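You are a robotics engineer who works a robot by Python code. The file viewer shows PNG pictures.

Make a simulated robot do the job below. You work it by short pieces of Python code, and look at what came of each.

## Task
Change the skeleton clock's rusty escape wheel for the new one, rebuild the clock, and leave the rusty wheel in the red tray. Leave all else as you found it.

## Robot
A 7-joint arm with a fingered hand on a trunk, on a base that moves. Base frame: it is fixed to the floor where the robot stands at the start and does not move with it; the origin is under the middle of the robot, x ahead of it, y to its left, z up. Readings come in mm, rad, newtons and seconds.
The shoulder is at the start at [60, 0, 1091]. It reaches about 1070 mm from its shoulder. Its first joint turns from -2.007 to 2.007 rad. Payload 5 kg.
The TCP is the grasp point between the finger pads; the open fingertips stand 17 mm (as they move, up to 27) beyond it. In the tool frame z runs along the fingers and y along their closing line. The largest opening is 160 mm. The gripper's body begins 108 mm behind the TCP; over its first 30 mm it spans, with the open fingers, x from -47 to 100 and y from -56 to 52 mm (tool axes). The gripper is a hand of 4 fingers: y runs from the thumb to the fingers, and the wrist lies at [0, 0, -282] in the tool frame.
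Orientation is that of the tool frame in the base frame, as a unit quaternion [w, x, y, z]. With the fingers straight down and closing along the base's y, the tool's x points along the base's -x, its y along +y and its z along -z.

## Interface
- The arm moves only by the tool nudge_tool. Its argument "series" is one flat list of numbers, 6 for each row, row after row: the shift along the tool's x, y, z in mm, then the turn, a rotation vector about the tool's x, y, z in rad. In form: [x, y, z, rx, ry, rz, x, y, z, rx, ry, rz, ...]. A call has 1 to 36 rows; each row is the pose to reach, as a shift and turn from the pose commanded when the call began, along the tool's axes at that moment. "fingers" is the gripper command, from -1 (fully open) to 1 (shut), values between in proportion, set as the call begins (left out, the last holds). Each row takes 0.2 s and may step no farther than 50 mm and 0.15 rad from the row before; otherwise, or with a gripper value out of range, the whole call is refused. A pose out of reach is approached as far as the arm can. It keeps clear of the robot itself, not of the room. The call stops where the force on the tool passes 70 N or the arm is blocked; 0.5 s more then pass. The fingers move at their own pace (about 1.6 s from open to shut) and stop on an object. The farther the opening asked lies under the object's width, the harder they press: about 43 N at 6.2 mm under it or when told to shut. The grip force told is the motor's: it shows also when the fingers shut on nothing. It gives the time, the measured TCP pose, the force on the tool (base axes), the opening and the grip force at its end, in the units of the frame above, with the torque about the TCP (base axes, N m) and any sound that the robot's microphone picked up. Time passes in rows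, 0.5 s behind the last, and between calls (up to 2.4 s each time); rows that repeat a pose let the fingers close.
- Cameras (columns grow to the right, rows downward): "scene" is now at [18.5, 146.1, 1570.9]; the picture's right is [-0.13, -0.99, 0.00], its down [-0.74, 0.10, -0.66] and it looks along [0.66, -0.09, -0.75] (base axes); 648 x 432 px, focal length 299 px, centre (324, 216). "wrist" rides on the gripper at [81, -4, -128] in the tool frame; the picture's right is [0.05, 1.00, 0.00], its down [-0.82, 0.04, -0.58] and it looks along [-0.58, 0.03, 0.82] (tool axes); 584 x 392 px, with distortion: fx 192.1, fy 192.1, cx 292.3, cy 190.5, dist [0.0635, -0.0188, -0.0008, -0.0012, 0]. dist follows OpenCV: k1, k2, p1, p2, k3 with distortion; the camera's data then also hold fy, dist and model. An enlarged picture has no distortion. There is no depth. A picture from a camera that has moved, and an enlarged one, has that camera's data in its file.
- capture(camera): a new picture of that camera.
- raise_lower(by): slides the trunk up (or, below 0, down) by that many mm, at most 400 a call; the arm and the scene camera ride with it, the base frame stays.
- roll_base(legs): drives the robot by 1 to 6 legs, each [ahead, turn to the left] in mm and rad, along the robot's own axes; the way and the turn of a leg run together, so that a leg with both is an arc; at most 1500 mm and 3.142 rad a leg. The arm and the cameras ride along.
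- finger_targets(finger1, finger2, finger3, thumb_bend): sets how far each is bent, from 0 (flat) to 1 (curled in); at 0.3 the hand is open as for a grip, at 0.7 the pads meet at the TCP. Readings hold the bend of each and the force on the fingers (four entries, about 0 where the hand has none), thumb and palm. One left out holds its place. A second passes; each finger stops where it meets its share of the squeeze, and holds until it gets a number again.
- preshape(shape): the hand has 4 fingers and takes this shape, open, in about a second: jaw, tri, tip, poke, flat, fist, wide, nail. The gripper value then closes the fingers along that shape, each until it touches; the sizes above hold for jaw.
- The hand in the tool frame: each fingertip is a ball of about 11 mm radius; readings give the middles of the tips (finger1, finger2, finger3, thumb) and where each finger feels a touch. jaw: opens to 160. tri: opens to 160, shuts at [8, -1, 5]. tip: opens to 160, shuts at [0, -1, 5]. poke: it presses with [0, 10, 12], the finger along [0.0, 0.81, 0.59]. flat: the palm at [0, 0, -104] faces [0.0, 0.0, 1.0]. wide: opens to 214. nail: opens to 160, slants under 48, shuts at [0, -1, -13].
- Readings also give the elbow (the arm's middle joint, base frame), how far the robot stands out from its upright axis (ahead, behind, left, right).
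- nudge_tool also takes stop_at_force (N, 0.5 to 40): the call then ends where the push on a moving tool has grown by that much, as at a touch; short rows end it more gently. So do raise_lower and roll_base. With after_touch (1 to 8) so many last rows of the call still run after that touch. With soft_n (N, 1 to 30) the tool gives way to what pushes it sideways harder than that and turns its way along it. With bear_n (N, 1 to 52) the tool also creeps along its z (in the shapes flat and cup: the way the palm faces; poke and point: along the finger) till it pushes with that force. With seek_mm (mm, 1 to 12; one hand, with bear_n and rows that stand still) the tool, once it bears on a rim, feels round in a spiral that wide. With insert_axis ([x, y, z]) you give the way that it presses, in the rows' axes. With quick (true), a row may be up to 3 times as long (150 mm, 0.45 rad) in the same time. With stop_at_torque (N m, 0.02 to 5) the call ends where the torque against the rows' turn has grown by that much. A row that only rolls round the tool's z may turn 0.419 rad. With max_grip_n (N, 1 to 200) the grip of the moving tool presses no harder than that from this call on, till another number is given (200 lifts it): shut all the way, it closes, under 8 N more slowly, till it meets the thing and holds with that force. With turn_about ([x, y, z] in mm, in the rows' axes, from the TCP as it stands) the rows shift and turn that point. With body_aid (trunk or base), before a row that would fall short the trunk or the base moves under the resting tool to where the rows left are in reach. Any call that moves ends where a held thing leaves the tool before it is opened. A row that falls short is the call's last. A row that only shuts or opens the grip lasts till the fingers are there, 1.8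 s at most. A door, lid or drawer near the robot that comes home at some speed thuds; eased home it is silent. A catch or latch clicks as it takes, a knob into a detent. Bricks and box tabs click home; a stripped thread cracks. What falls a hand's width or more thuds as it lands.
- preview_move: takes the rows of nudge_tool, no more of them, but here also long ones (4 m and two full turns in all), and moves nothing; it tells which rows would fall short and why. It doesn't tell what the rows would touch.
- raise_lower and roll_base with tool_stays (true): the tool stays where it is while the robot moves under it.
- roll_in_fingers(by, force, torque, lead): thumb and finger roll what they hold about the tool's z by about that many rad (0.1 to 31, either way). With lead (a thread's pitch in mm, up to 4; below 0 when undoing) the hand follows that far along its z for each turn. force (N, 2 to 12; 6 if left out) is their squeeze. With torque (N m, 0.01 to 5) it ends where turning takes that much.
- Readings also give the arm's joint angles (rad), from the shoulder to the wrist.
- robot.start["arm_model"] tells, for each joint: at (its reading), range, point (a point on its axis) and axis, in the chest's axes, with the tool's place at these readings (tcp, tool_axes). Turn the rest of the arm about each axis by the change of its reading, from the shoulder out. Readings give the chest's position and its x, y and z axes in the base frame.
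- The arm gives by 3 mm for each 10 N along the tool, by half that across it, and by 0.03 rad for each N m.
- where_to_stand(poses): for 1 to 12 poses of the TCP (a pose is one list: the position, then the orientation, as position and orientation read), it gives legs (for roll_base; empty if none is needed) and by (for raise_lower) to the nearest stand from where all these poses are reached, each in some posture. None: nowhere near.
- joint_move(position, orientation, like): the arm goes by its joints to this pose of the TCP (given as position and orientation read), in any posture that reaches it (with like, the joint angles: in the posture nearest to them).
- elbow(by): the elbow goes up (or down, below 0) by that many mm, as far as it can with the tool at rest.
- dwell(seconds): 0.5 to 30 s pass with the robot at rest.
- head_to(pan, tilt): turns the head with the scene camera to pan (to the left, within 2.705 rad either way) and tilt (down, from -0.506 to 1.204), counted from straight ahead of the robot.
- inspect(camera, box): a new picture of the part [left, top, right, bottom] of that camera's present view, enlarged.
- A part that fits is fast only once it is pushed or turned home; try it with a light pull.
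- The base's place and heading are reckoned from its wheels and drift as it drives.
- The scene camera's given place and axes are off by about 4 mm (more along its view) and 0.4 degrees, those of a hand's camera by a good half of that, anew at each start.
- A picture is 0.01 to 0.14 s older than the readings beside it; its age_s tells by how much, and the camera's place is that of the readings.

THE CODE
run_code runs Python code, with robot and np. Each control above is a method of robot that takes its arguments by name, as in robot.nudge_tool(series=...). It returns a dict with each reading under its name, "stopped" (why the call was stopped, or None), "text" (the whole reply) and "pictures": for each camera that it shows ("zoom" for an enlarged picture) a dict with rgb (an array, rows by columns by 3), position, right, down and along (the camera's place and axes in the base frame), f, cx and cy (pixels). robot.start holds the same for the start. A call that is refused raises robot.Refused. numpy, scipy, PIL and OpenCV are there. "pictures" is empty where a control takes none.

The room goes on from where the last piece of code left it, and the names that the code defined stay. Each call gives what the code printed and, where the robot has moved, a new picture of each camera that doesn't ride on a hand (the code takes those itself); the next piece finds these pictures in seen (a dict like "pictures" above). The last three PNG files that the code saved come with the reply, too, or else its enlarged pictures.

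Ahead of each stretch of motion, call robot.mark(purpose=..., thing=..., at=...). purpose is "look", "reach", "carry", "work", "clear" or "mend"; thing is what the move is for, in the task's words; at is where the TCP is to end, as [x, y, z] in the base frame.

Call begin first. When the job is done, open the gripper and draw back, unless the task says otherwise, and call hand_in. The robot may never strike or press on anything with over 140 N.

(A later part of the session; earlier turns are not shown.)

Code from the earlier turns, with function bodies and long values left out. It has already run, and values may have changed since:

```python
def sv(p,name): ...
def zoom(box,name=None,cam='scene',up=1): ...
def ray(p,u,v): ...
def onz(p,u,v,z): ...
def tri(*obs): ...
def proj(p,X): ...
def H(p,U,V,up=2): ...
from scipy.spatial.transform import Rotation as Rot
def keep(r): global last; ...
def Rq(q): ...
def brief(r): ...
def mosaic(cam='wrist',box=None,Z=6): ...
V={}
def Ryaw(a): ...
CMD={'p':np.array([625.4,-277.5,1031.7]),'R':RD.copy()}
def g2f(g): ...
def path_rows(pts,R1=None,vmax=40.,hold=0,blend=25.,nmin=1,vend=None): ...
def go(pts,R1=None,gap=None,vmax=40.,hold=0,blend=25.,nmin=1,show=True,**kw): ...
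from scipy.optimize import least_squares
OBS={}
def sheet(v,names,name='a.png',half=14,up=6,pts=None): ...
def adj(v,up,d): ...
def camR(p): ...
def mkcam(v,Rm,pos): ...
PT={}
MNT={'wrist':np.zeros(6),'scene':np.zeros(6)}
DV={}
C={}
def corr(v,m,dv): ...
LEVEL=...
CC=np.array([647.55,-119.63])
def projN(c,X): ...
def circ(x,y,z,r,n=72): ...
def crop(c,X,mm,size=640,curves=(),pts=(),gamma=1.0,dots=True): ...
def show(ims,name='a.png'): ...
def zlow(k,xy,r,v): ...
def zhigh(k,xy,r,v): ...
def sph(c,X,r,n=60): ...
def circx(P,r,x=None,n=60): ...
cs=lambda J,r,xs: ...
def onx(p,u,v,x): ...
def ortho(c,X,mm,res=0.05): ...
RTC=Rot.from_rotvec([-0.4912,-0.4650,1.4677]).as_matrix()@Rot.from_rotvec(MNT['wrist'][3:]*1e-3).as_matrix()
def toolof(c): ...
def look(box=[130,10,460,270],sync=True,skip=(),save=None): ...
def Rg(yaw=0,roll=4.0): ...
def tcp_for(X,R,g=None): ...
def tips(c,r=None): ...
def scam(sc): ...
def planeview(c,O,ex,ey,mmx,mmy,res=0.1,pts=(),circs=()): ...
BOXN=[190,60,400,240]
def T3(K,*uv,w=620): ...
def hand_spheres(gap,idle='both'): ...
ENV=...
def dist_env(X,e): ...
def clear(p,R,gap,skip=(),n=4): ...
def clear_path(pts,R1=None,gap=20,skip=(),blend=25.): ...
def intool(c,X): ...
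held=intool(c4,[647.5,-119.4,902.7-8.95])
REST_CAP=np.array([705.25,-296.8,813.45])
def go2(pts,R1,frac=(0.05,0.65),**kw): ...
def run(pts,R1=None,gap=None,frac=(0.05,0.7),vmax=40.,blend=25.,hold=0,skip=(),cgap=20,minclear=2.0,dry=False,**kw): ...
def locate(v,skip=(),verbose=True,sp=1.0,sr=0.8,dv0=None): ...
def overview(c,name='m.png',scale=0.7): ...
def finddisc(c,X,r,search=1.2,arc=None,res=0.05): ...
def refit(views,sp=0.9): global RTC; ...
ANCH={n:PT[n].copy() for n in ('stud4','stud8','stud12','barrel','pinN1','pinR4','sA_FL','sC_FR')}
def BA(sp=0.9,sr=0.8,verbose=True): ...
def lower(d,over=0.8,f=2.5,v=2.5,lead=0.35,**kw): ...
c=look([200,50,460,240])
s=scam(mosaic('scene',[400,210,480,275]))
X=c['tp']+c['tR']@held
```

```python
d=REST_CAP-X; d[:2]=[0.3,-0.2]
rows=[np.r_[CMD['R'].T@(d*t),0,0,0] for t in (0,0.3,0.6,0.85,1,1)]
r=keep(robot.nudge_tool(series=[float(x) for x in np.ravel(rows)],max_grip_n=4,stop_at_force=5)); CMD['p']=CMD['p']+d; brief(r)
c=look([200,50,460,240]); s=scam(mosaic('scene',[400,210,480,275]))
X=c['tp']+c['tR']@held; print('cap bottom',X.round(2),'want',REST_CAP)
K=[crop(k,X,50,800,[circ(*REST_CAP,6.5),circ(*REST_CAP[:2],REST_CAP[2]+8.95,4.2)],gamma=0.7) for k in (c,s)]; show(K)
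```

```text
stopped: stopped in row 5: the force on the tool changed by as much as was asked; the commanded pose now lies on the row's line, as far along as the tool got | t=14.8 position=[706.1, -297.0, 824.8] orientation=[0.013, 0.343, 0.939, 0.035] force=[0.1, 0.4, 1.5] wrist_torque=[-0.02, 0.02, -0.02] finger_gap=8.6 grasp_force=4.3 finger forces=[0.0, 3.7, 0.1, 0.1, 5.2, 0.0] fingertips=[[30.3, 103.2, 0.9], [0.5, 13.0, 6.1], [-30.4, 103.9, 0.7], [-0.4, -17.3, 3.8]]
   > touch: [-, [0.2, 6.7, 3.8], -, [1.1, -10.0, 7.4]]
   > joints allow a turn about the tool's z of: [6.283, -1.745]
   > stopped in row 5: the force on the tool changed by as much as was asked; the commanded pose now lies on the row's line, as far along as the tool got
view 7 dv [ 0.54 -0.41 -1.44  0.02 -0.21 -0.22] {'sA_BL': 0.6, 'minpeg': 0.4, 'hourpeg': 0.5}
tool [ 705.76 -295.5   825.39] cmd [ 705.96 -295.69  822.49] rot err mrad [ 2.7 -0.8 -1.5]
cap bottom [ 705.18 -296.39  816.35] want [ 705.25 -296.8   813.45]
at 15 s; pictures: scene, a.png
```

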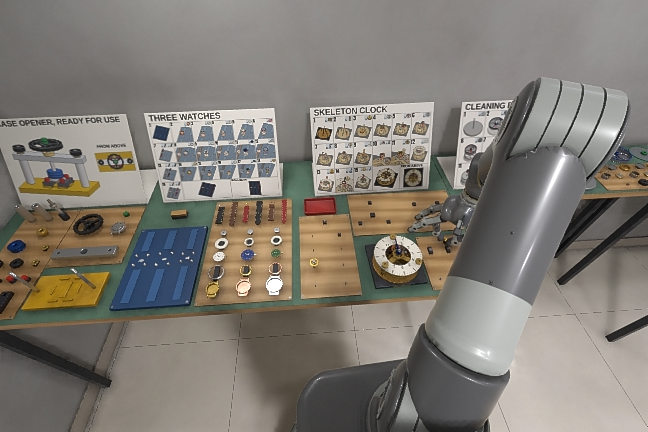

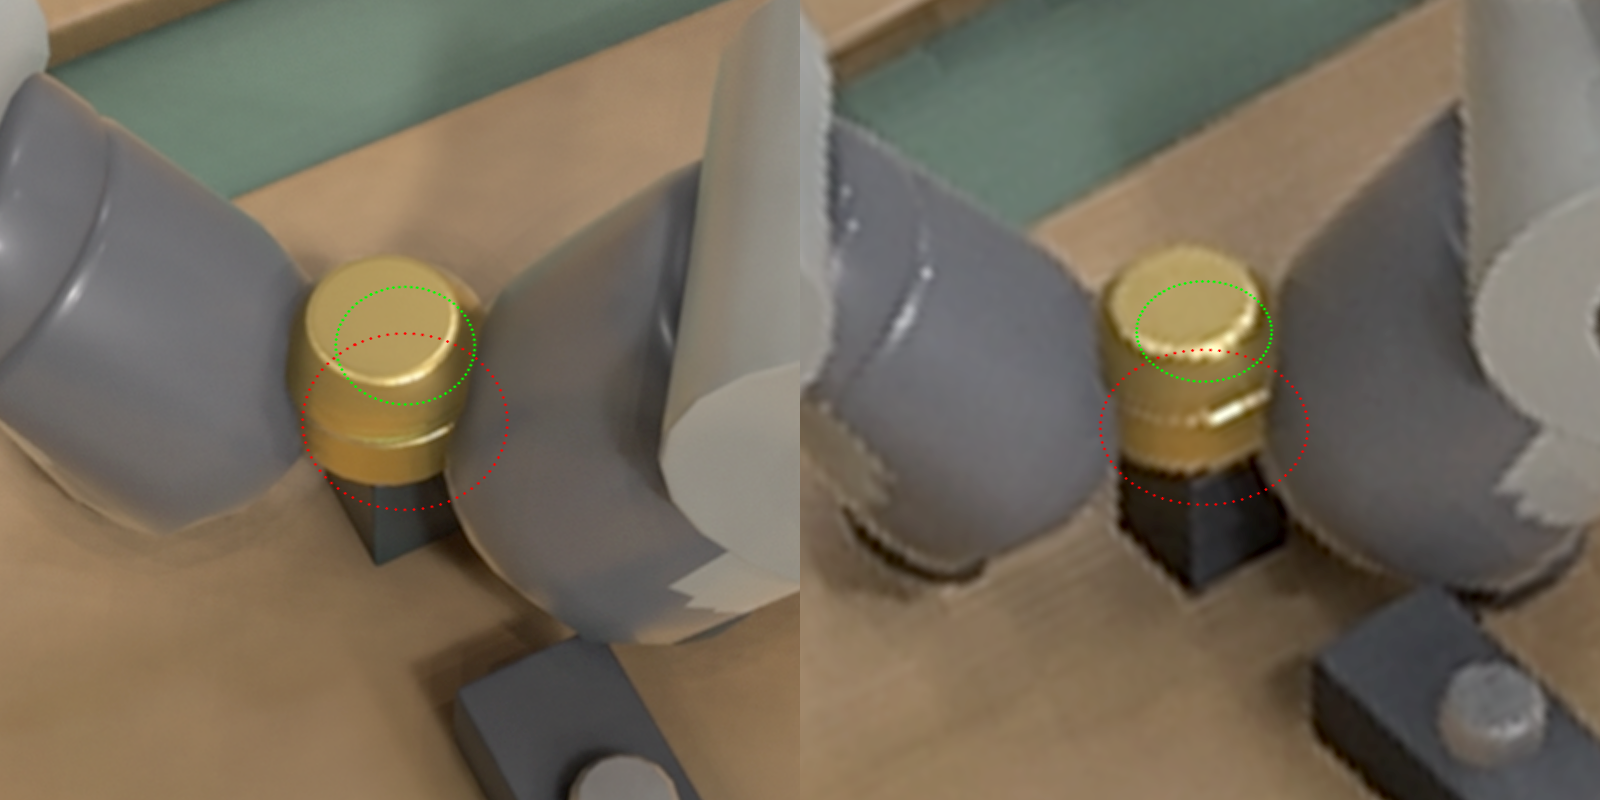

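```python
def onplane(p,u,v,O,nrm):
    o,d=ray(p,u,v); return o+d*((np.array(O)-o)@nrm)/(d@nrm)
s7=scam(mosaic('scene',[425,225,470,265])); c7=c
K=[crop(k,c['tp']+[0,0,-12],70,950,gamma=0.6) for k in (c7,s7)]; show(K)
for nm,uv in (('thumb nail',(690,600)),('finger nail',(140,578))):
    pass
Xs=[c['tp']+c['tR']@np.array(t) for t in ([0,-17.3,3.8],[0,13,6.1],[0,-17.3,17],[0,-17.3,21.5],[0,13,17])]
K=[crop(k,c['tp']+[0,0,-12],70,950,[sph(k,Xs[0],12),sph(k,Xs[1],10)],Xs,gamma=0.6) for k in (c7,s7)]; show(K)
```

```text
at 15 s; pictures: a.png
```

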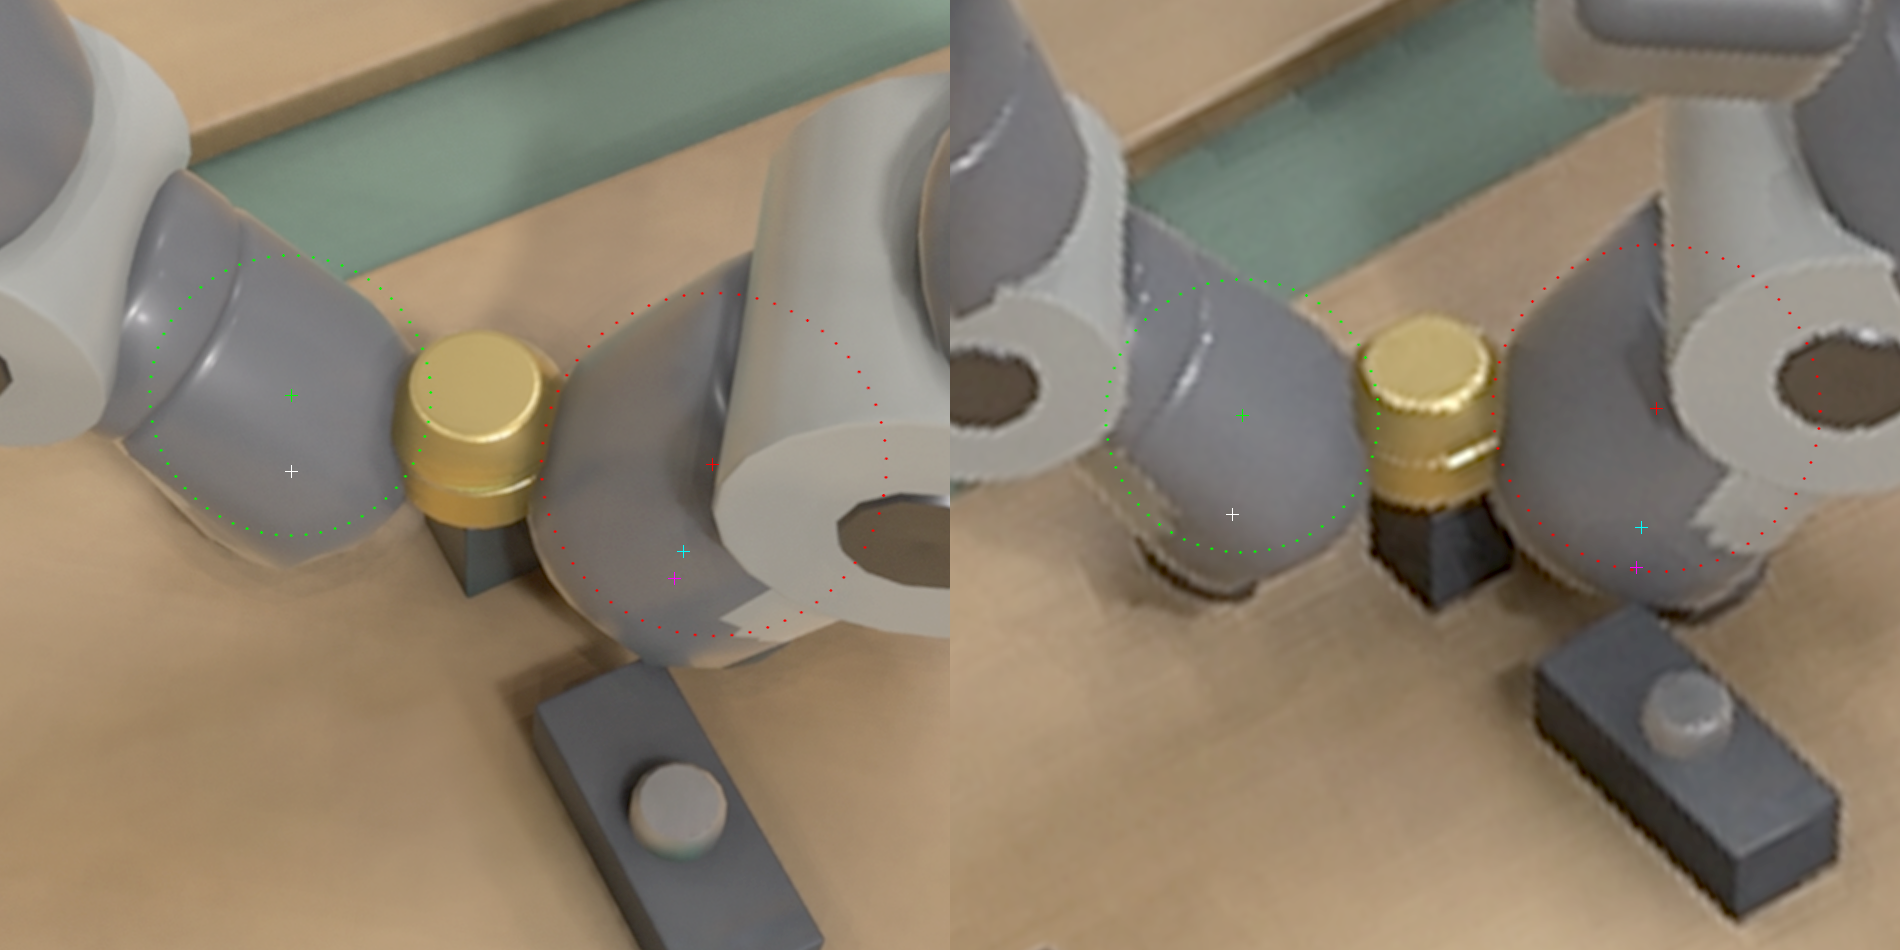

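```python
robot.mark(purpose='clear',thing='cap of the hands',at=[706,-296,850])
rows=[np.r_[CMD['R'].T@np.array([0,0,z]),0,0,0] for z in (0,0.2,0.4,0.6,3,10,22)]
r=keep(robot.nudge_tool(series=[float(x) for x in np.ravel(rows)],fingers=g2f(17))); CMD['p']=CMD['p']+[0,0,22]; brief(r)
c=look([200,50,460,240]); s=scam(mosaic('scene',[400,210,480,275]))
K=[crop(k,REST_CAP+[0,0,5],50,800,[circ(*REST_CAP,6.5),circ(*REST_CAP[:2],REST_CAP[2]+8.95,4.2)],gamma=0.7) for k in (c,s)]; show(K)
```

```text
stopped: None | t=17.3 position=[706.4, -295.6, 845.1] orientation=[0.013, 0.343, 0.939, 0.036] force=[0.0, 0.7, 0.1] wrist_torque=[-0.01, 0.01, -0.01] finger_gap=17.2 grasp_force=0.0 finger forces=[0.1, 0.1, 0.0, 0.1, 0.0, 0.1] fingertips=[[30.6, 123.9, -13.7], [-0.4, 19.3, 5.8], [-29.8, 123.7, -14.4], [0.0, -21.9, 4.6]]
   > joints allow a turn about the tool's z of: [6.283, -1.745]
view 8 dv [-0.44  0.65 -0.52 -0.37  0.06  1.08] {'sA_BL': 1.6, 'sB_FR': 0.5, 'minpeg': 0.3, 'hourpeg': 0.2}
tool [ 706.1  -294.29  846.03] cmd [ 705.76 -295.5   847.39] rot err mrad [ 3.7 -1.8 -1.4]
at 17 s; pictures: scene, a.png
```

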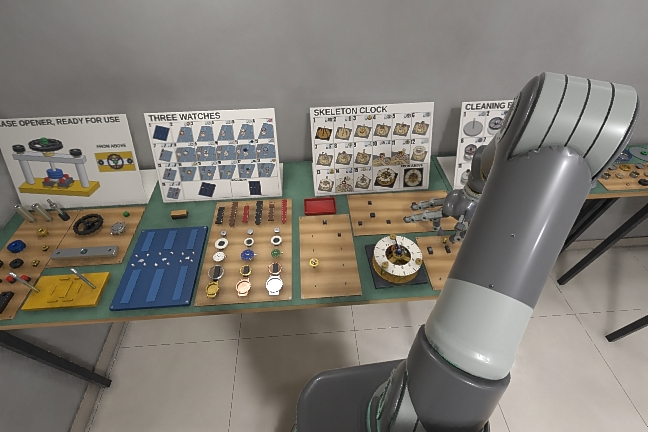

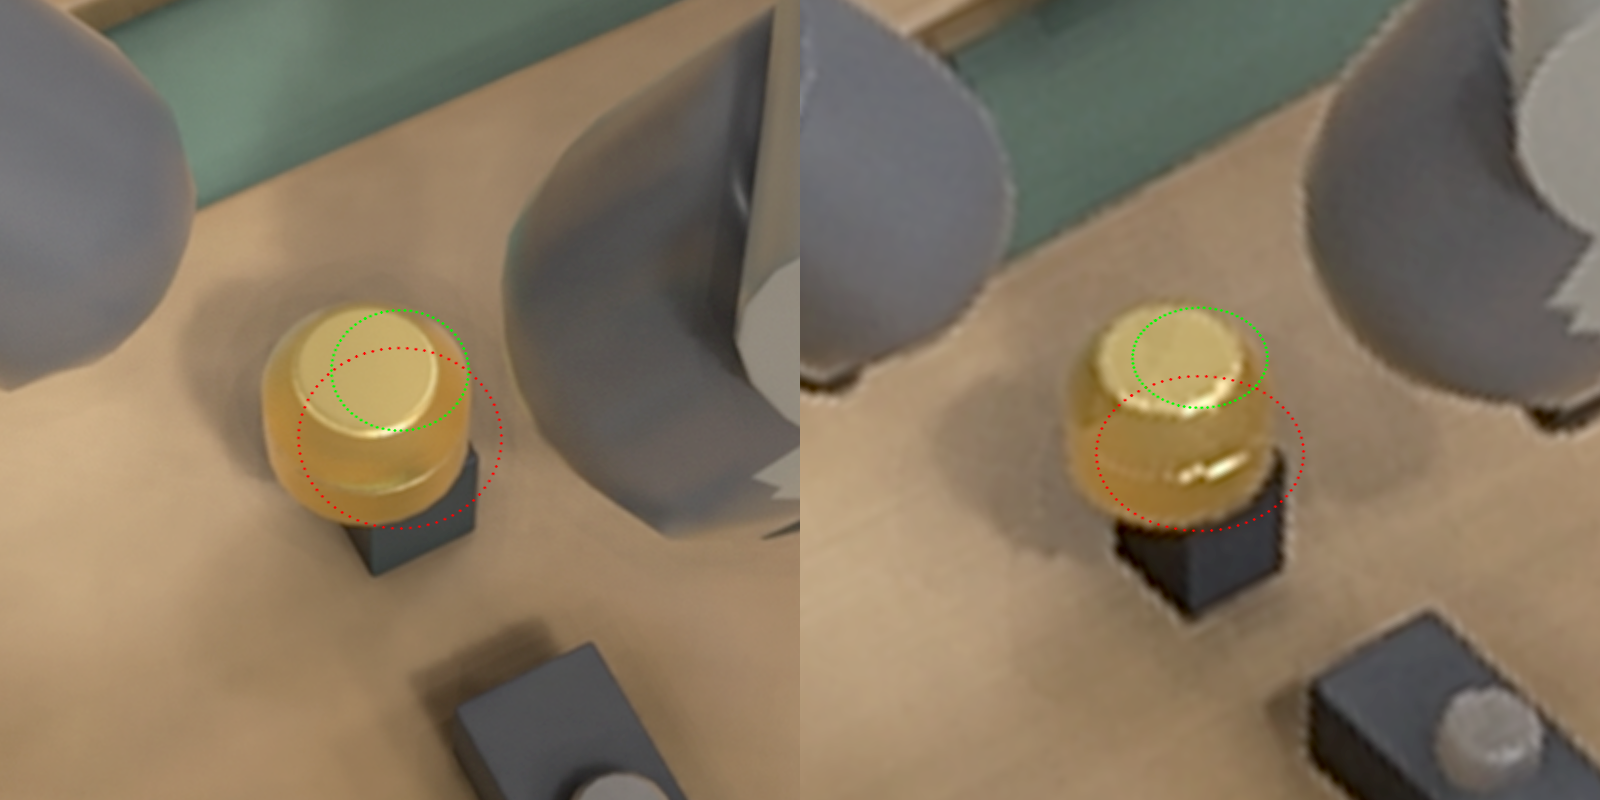

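```python
Xc,_=finddisc(c,REST_CAP+[1.5,1.7,8.95],4.3,1.5); print('cap top at',Xc); CAPREST=Xc.copy()
ENV['cap']=('cyl',*Xc[:2],6.5,802,822.5)
R0=Rg(0,0)
robot.mark(purpose='reach',thing='minute hand',at=[647,-119,925])
r=run([[*CMD['p'][:2],935],[647.5,-118.6,935],[647.5,-118.6,925]],R0,blend=35,frac=(0.25,0.95),skip=('cap',))
r=keep(robot.preshape(shape='nail')); brief(r)
```

```text
cap top at [ 706.00470579 -294.95567059  822.4       ]
11 rows; clearance [(('thumb', 'small'), 19.7), (('thumb', 'minblk'), 21.0), (('finger', 'small'), 22.9), (('thumb', 'stack'), 27.4)]
stopped: None | t=20.0 position=[646.7, -118.5, 924.3] orientation=[-0.001, 0.001, 1.0, 0.0] force=[-0.4, -0.1, 0.2] wrist_torque=[0.03, 0.01, 0.03] finger_gap=17.2 grasp_force=0.0 finger forces=[0.1, 0.0, 0.0, 0.1, 0.0, 0.0] fingertips=[[30.6, 123.9, -13.7], [-0.4, 19.3, 5.8], [-29.8, 123.7, -14.4], [-0.1, -20.9, 3.8]]
   > joints allow a turn about the tool's z of: [6.283, -1.047]
stopped: None | t=20.9 position=[647.0, -118.8, 924.3] orientation=[-0.001, 0.002, 1.0, 0.0] force=[-0.1, 0.2, -0.1] wrist_torque=[0.01, -0.03, 0.03] finger_gap=159.5 grasp_force=0.1 finger forces=[0.0, 0.1, 0.1, 0.0, 0.0, 0.0] fingertips=[[30.6, 123.9, -13.7], [0.2, 89.5, 6.8], [-29.8, 123.7, -14.4], [-0.1, -89.1, 6.0]]
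at 21 s; pictures: scene
```

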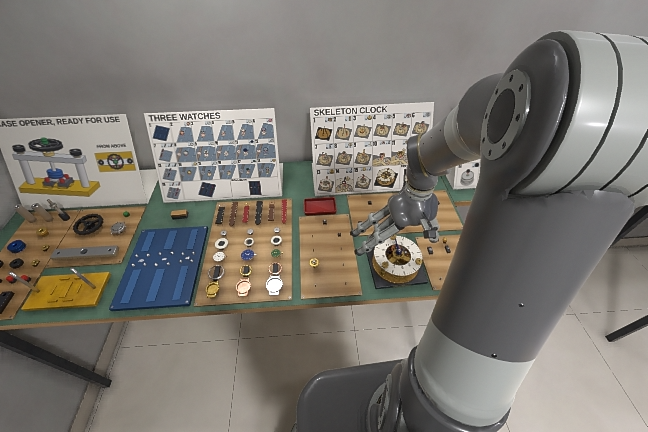

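```python
r=go(CMD['p']+[0,0,-22],gap=24,nmin=8,hold=1)
c=look(); s=scam(mosaic('scene',[365,215,445,275])); f,t=tips(c); print(f.round(1),t.round(1))
K=[crop(k,c['tp']+[0,0,-3],80,950,[sph(k,f,10),sph(k,t,12)],[f,t,c['tp']],gamma=0.6) for k in (c,s)]; show(K)
```

```text
stopped: None | t=25.2 position=[646.4, -120.2, 903.0] orientation=[-0.001, 0.001, 1.0, 0.0] force=[-0.1, 0.2, 0.6] wrist_torque=[-0.01, 0.0, -0.01] finger_gap=24.1 grasp_force=0.1 finger forces=[0.0, 0.1, 0.0, 0.0, 0.0, 0.1] fingertips=[[29.7, 125.5, -15.2], [0.1, 22.3, -11.3], [-29.5, 125.6, -15.1], [-0.3, -25.6, -15.1]]
   > joints allow a turn about the tool's z of: [6.283, -1.047]
view 9 dv [ 0.93  0.08  0.18 -2.59 -0.22 -1.22] {'sA_FL': 0.2, 'sB_FL': 0.3, 'sC_BR': 0.4, 'sC_FR': 0.1, 'pinN1': 0.1, 'pinR2': 0.1, 'pinR3': 0.2, 'pinR4': 0.2, 'minpeg': 0.8, 'hourpeg': 0.2, 'stud4': 0.2, 'stud8': 0.1, 'stud12': 0.1, 'arb3': 0.4, 'barrel': 0.2}
tool [ 646.56 -118.66  903.71] cmd [ 647.5 -118.6  903. ] rot err mrad [-1.3  3.1 -4.2]
[646.6 -96.3 915. ] [ 646.8 -144.2  918.8]
at 25 s; pictures: scene, a.png
```

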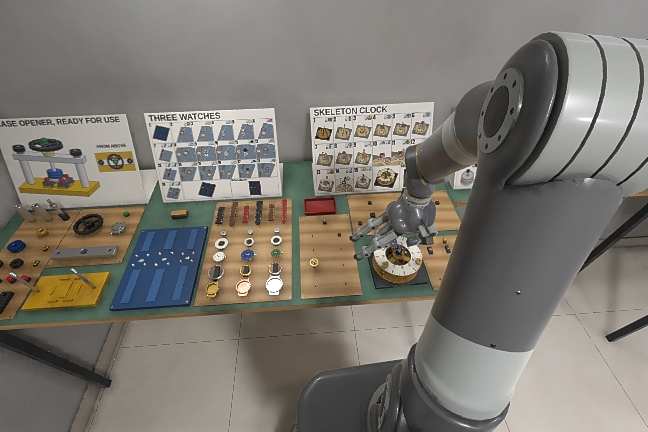

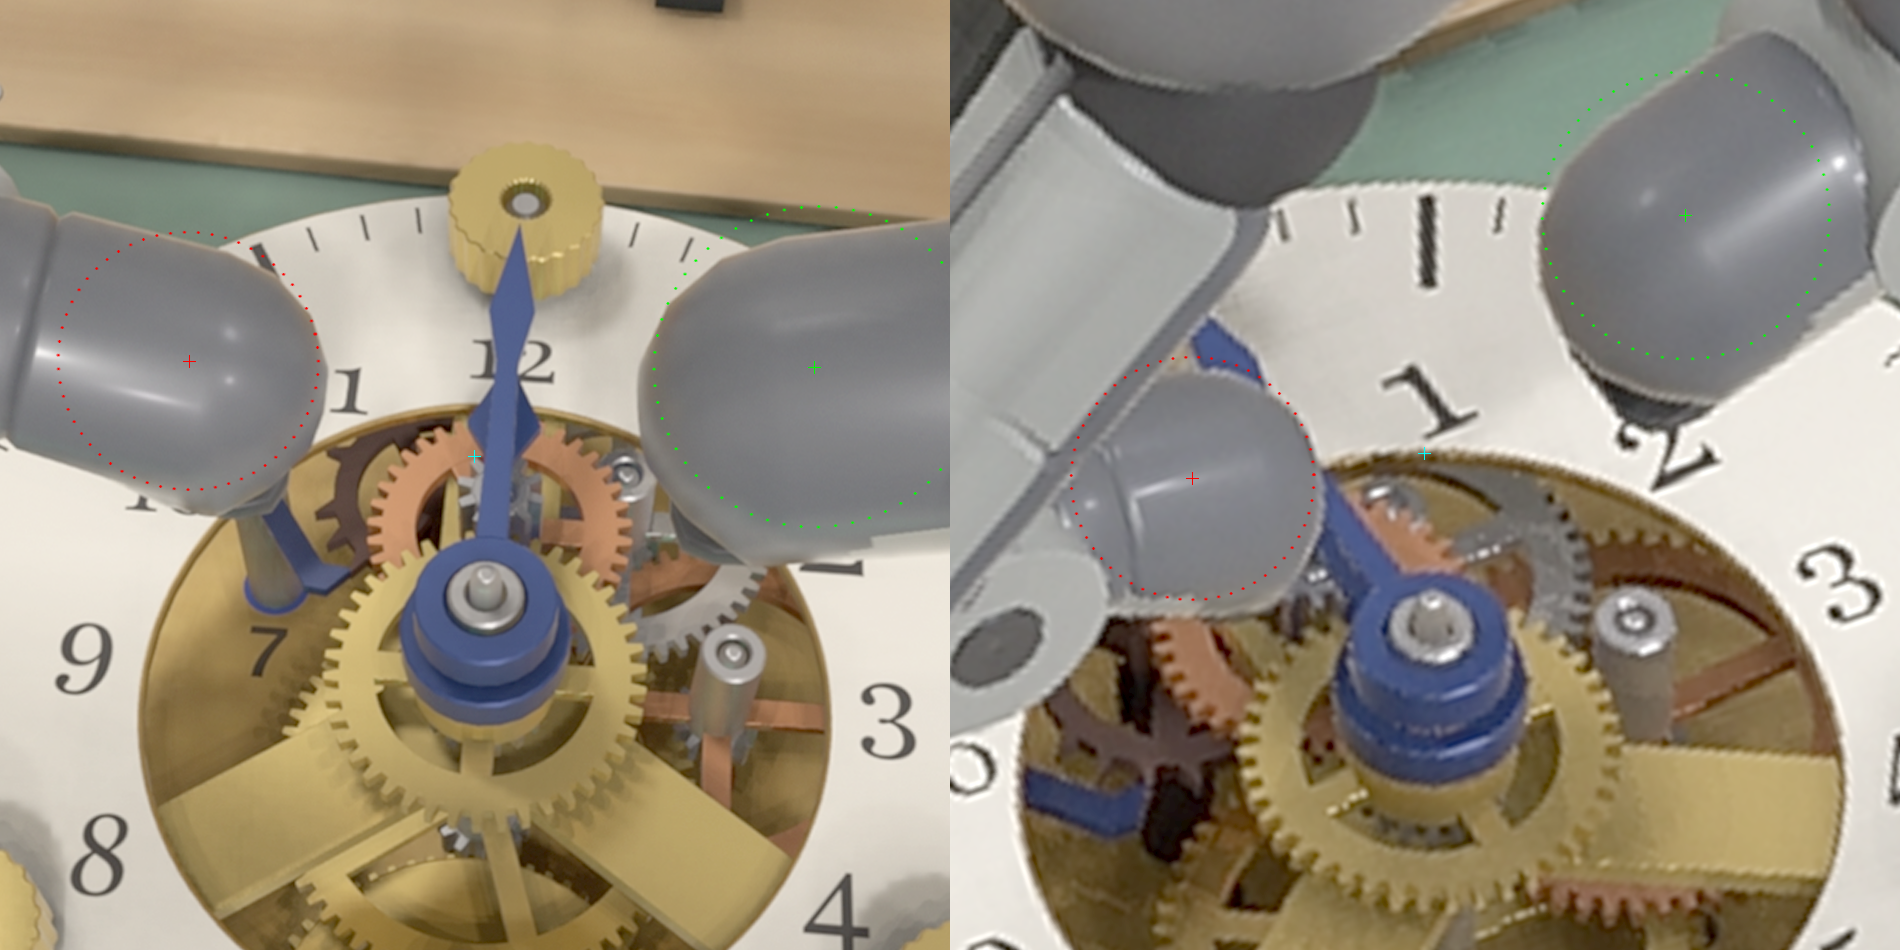

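```python
c9,s9=c,s
tn=c['tp']+c['tR']@np.array([0,-16,0]); fn=c['tp']+c['tR']@np.array([0,15,0])
K=[crop(k,tn,30,620,gamma=0.55) for k in (c,s)]+[crop(c,fn,30,620,gamma=0.55)]; show(K)
G=[c['tp']+c['tR']@np.array([0,y,z]) for y,z in ((-16,0),(-14,0),(-16,3))]
K=[crop(k,tn,30,620,pts=G,gamma=0.55) for k in (c,s)]+[crop(c,fn,30,620,pts=[c['tp']+c['tR']@np.array([0,y,z]) for y,z in ((15,0),(13,0),(15,3))],gamma=0.55)]; show(K)
```

```text
at 25 s; pictures: a.png
```

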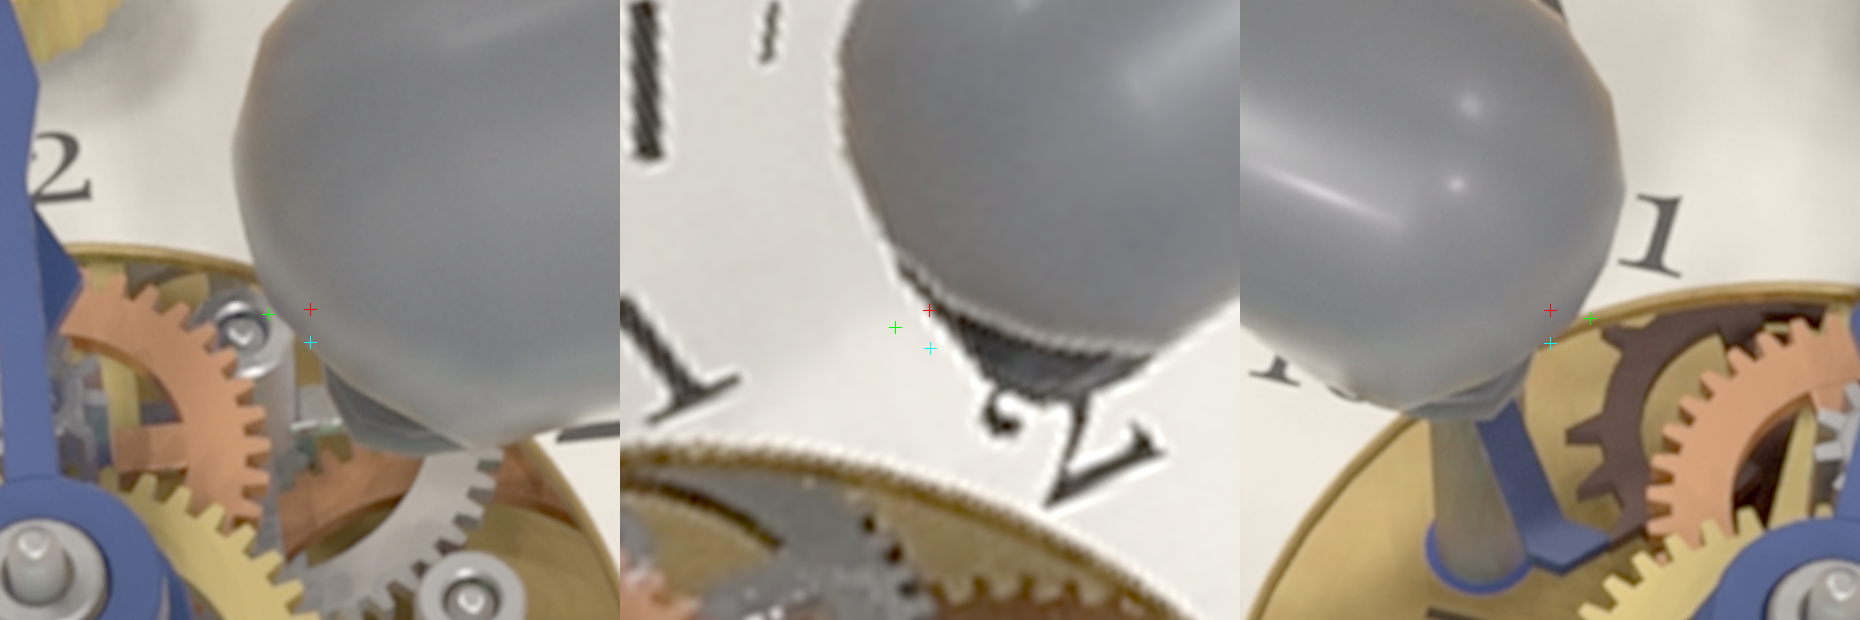

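```python
K0=[crop(k,[*CC,875],36,800,[circ(*CC,877.5,7),circ(*CC,877.5,3.6),circ(*CC,872,7),circ(*CC,871,8.2),circ(*CC,865.7,8.2)],gamma=0.6) for k in (c9,s9)]; show(K0,'b.png')
robot.mark(purpose='reach',thing='minute hand',at=[647,-119,874])
r=go([647.5,-119.25,874.3],gap=17,vmax=12,hold=1)
c=look(BOXN); s=scam(mosaic('scene',[370,225,430,270])); f,t=tips(c); print(f.round(1),t.round(1))
K=[crop(k,[*CC,875],50,900,pts=[c['tp']+c['tR']@np.array([0,y,0.5]) for y in (12,-12.7)],gamma=0.6) for k in (c,s)]; show(K)
```

```text
stopped: None | t=26.6 position=[646.6, -120.0, 873.7] orientation=[-0.001, 0.002, 1.0, 0.0] force=[-0.3, -0.2, 0.1] wrist_torque=[-0.01, 0.01, 0.03] finger_gap=16.9 grasp_force=0.1 finger forces=[0.0, 0.0, 0.1, 0.0, 0.0, 0.0] fingertips=[[29.7, 124.6, -14.1], [0.4, 18.7, -11.6], [-30.1, 123.5, -14.0], [0.2, -21.2, -13.3]]
   > joints allow a turn about the tool's z of: [6.283, -1.571]
view 10 dv [ 0.45  0.5  -0.48 -0.22  0.12  0.18] {'sB_FL': 0.2, 'stud4': 0.2, 'stud8': 0.0, 'stud12': 0.3, 'barrel': 0.2}
tool [ 647.98 -118.32  874.29] cmd [ 647.5  -119.25  874.3 ] rot err mrad [-0.   3.9 -4.8]
[647.7 -99.6 885.9] [ 647.7 -139.5  887.6]
at 27 s; pictures: scene, b.png, a.png
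```

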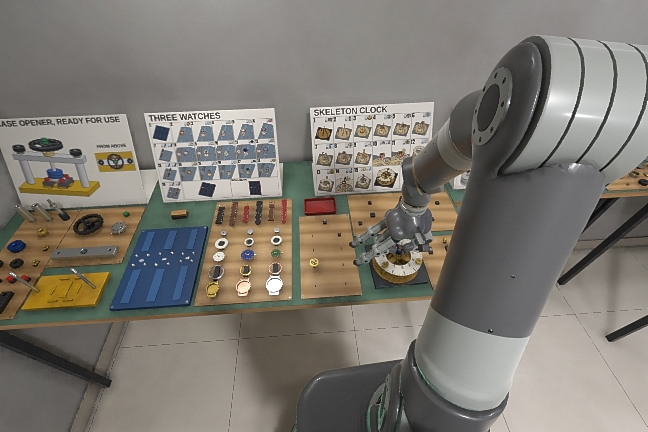

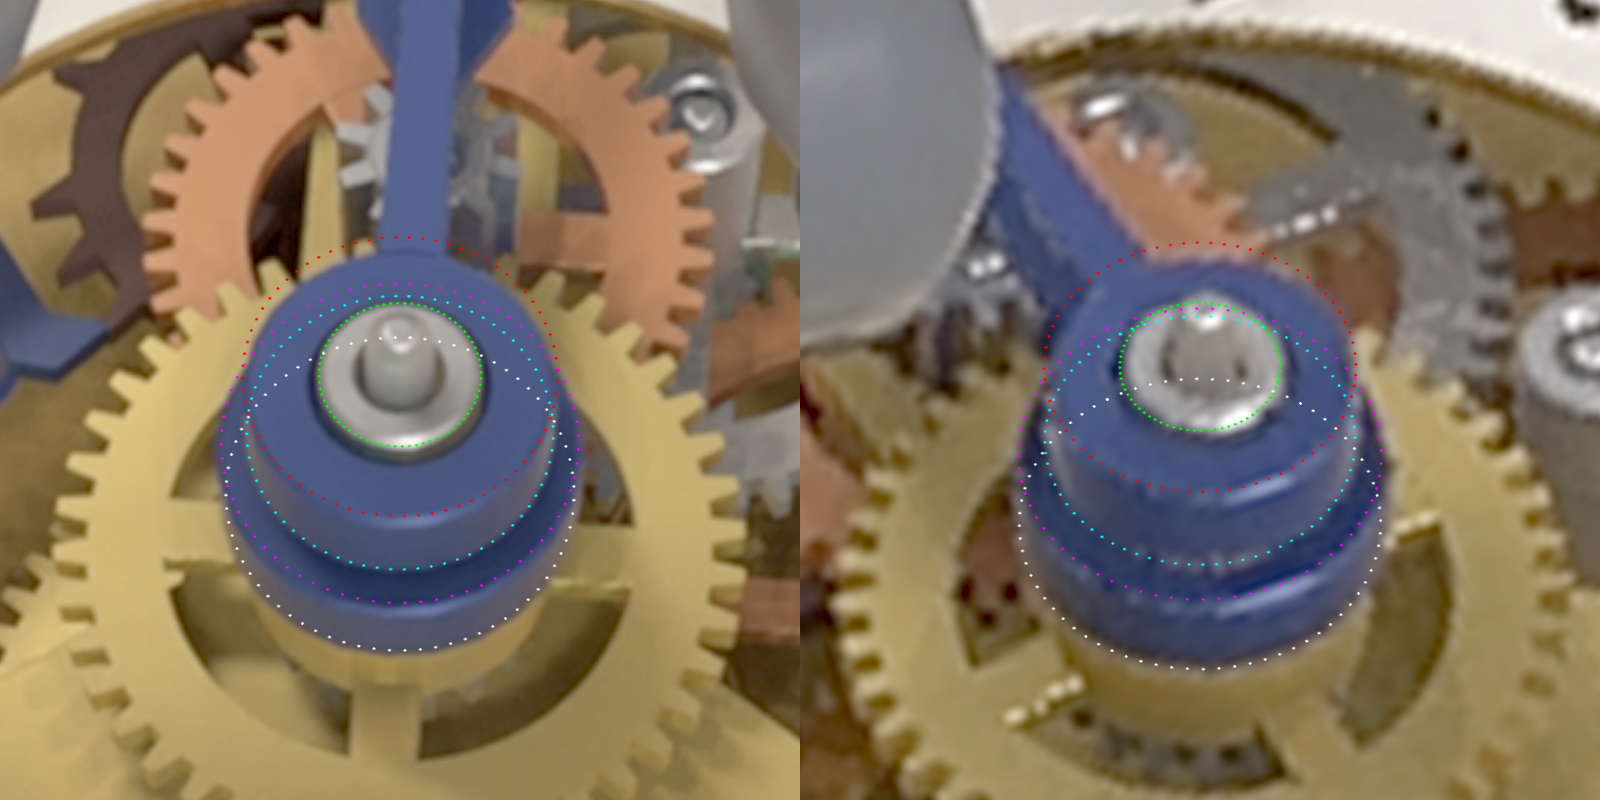

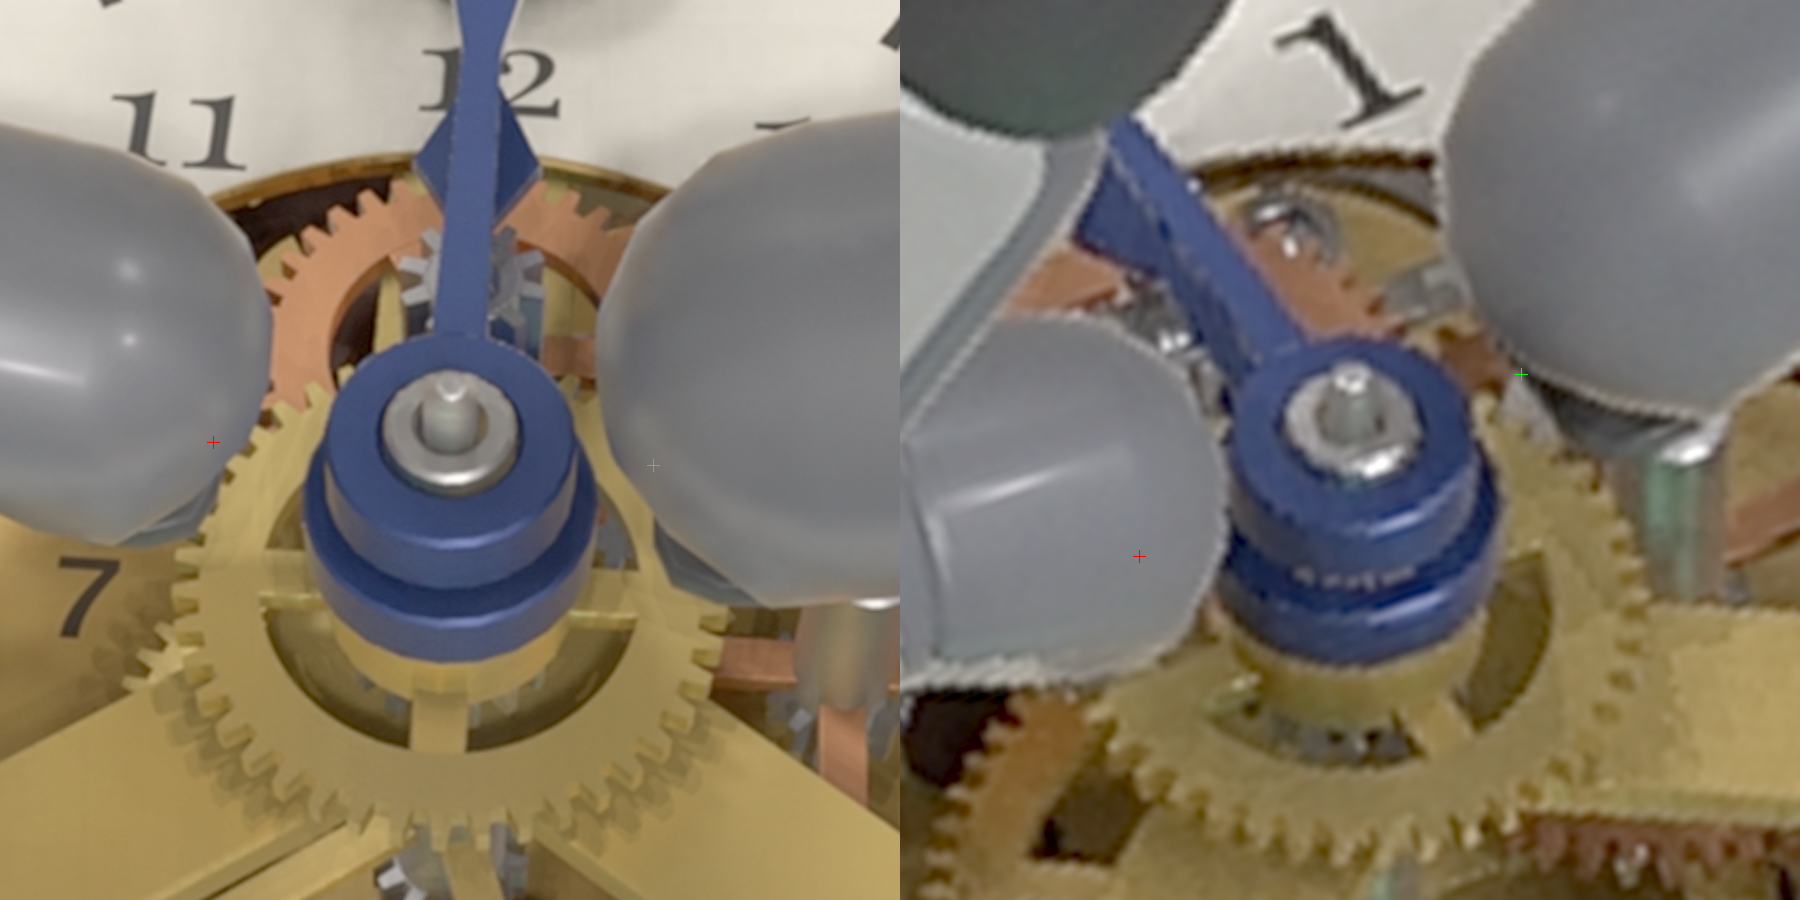

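```python
r=go(CMD['p']+[-0.45,-0.9,-0.4],hold=4,fingers=1,max_grip_n=8)
c=look(BOXN); s=scam(mosaic('scene',[370,225,430,270])); f,t=tips(c); print(f.round(1),t.round(1))
def touches(c,r=None):
    import re
    r=r or last; m=re.search(r'touch: (.*)',r['text'])
    if not m: return []
    return [(c['tp']+c['tR']@np.array([float(x) for x in g.split(',')])).round(1).tolist() for g in re.findall(r'\[([-\d\., ]+\d)\]',m.group(1))]
print(touches(c))
K=[crop(k,[*CC,875],50,900,gamma=0.6) for k in (c,s)]; show(K)
```

```text
stopped: None | t=28.1 position=[646.9, -119.5, 874.2] orientation=[-0.001, 0.001, 1.0, 0.0] force=[0.3, 1.9, 0.5] wrist_torque=[-0.02, -0.02, 0.02] finger_gap=5.6 grasp_force=7.9 finger forces=[0.0, 6.3, 0.1, 0.0, 4.9, 0.0] fingertips=[[30.2, 112.6, -5.0], [0.4, 13.0, -12.2], [-29.5, 112.9, -5.1], [-0.6, -15.8, -14.0]]
   > mean force: [0.23, 0.88, 1.12]
   > touch: [-, [0.2, 6.1, -4.2], -, [0.4, -7.5, -1.9]]
   > joints allow a turn about the tool's z of: [6.283, -1.571]
view 11 dv [-0.01  0.67 -0.74 -0.03  0.02 -1.22] {'sB_FL': 0.4, 'stud4': 0.3, 'stud8': 0.3, 'stud12': 0.1, 'arb3': 0.3, 'barrel': 0.3}
tool [ 647.88 -119.32  874.57] cmd [ 647.53 -119.22  873.89] rot err mrad [-1.2  3.4 -3.8]
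[ 647.6 -106.3  886.8] [ 648.5 -135.1  888.6]
[[647.7, -113.2, 878.8], [647.5, -126.8, 876.5]]
at 28 s; pictures: scene, a.png
```

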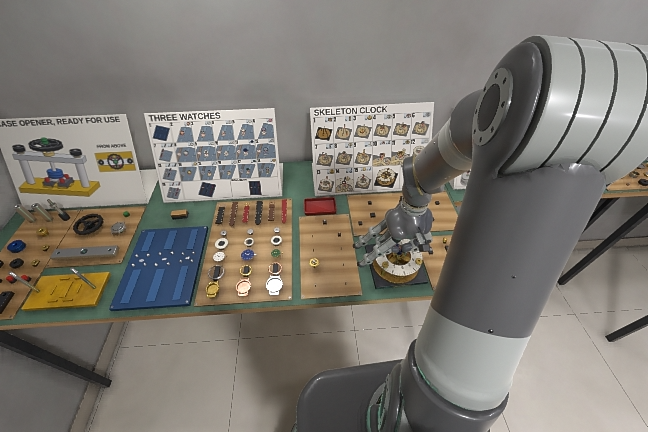

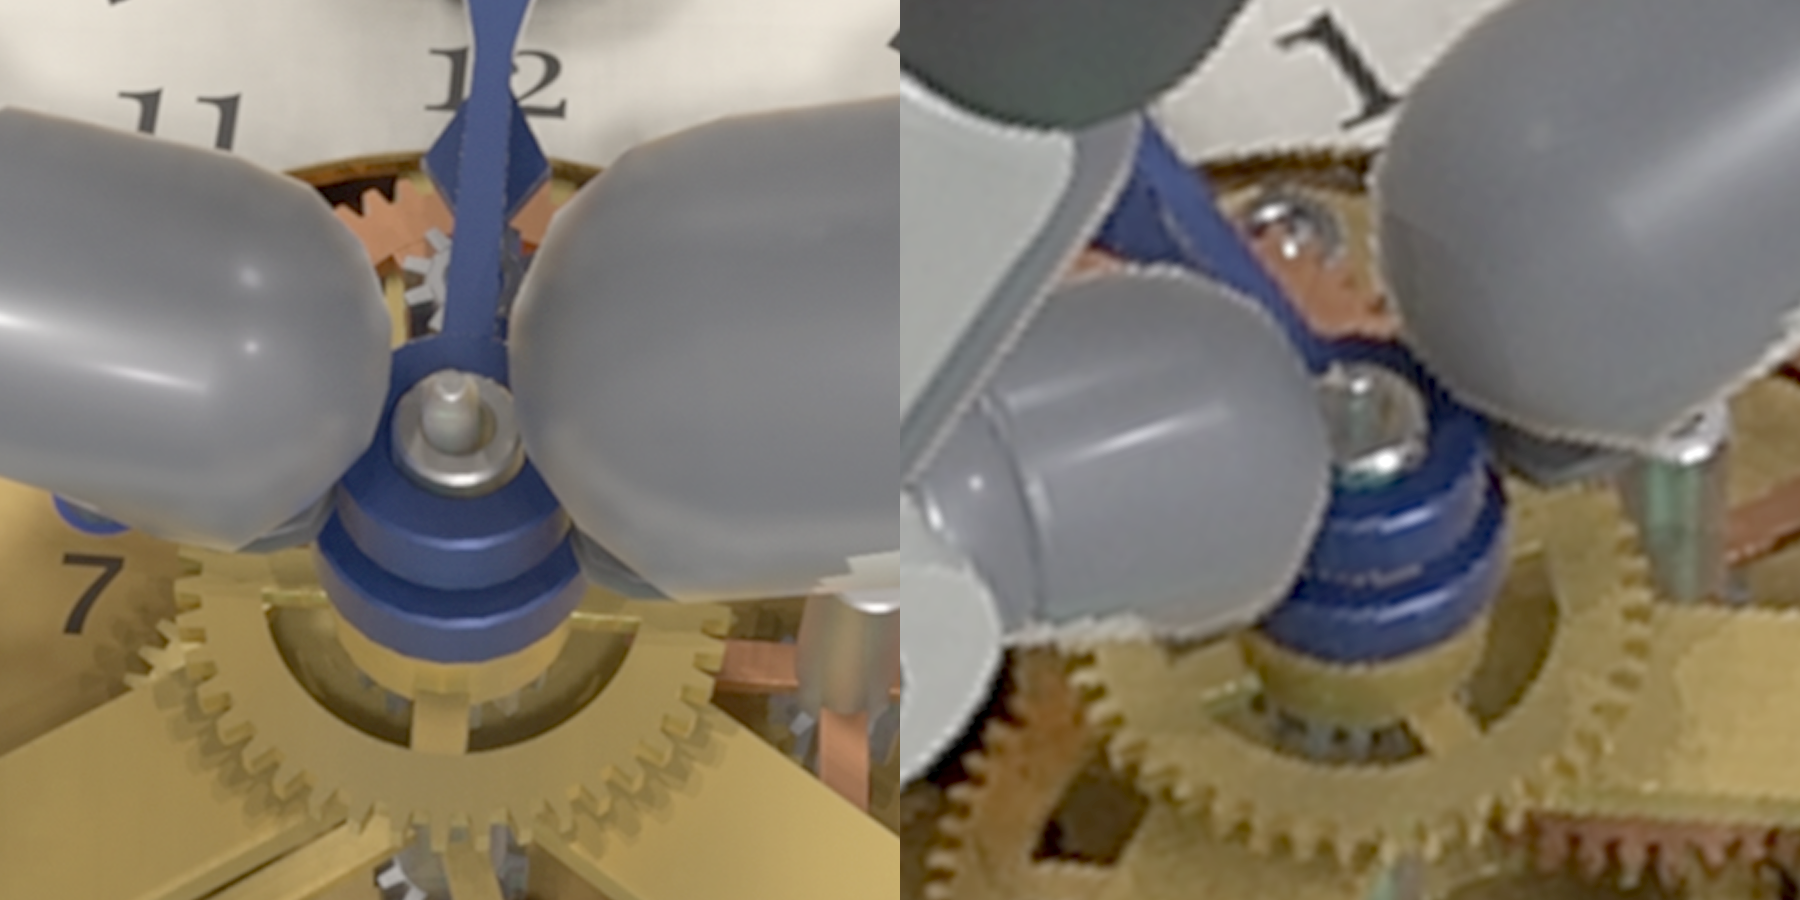

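```python
TTC=np.array([80.2,-6.3,-129.9])
for v in C:
    if V[v]['cam']=='wrist': C[v]['tp'],C[v]['tR']=toolof(C[v])
CMD['p']=c['tp'].copy(); cgm=c; print(CMD['p'])
robot.mark(purpose='carry',thing='minute hand',at=[647,-119,888])
r=go(CMD['p']+[0,0,15],vmax=3.5,hold=2,stop_at_force=10,max_grip_n=10)
c=look(BOXN); s=scam(mosaic('scene',[370,222,430,270])); print(touches(c))
K=[crop(k,[*CC,884],60,900,gamma=0.6) for k in (c,s)]; show(K)
```

```text
[ 647.87206217 -119.32410508  872.16930112]
stopped: None | t=30.0 position=[647.3, -121.1, 887.5] orientation=[-0.001, 0.002, 1.0, 0.0] force=[0.2, 1.2, -0.3] wrist_torque=[-0.01, -0.02, 0.01] finger_gap=4.6 grasp_force=10.1 finger forces=[0.0, 8.3, 0.0, 0.0, 7.9, 0.0] fingertips=[[30.5, 93.8, 5.0], [-0.2, 13.0, -11.5], [-30.1, 94.2, 4.7], [0.1, -16.0, -13.0]]
   > mean force: [-0.28, 0.47, -0.73]
   > touch: [-, [0.4, 5.7, -2.5], -, [-0.1, -6.3, -1.7]]
   > joints allow a turn about the tool's z of: [6.283, -1.571]
view 12 dv [ 0.99  0.24  0.54 -0.17 -0.02 -0.27] {'sB_FL': 0.3, 'stud4': 0.1, 'stud8': 0.2, 'arb3': 0.2, 'barrel': 0.3}
tool [ 647.86 -119.72  886.15] cmd [ 647.87 -119.32  887.17] rot err mrad [-0.4  3.5 -4.6]
[[647.5, -114.0, 888.6], [647.9, -126.0, 887.8]]
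at 30 s; pictures: scene, a.png
```

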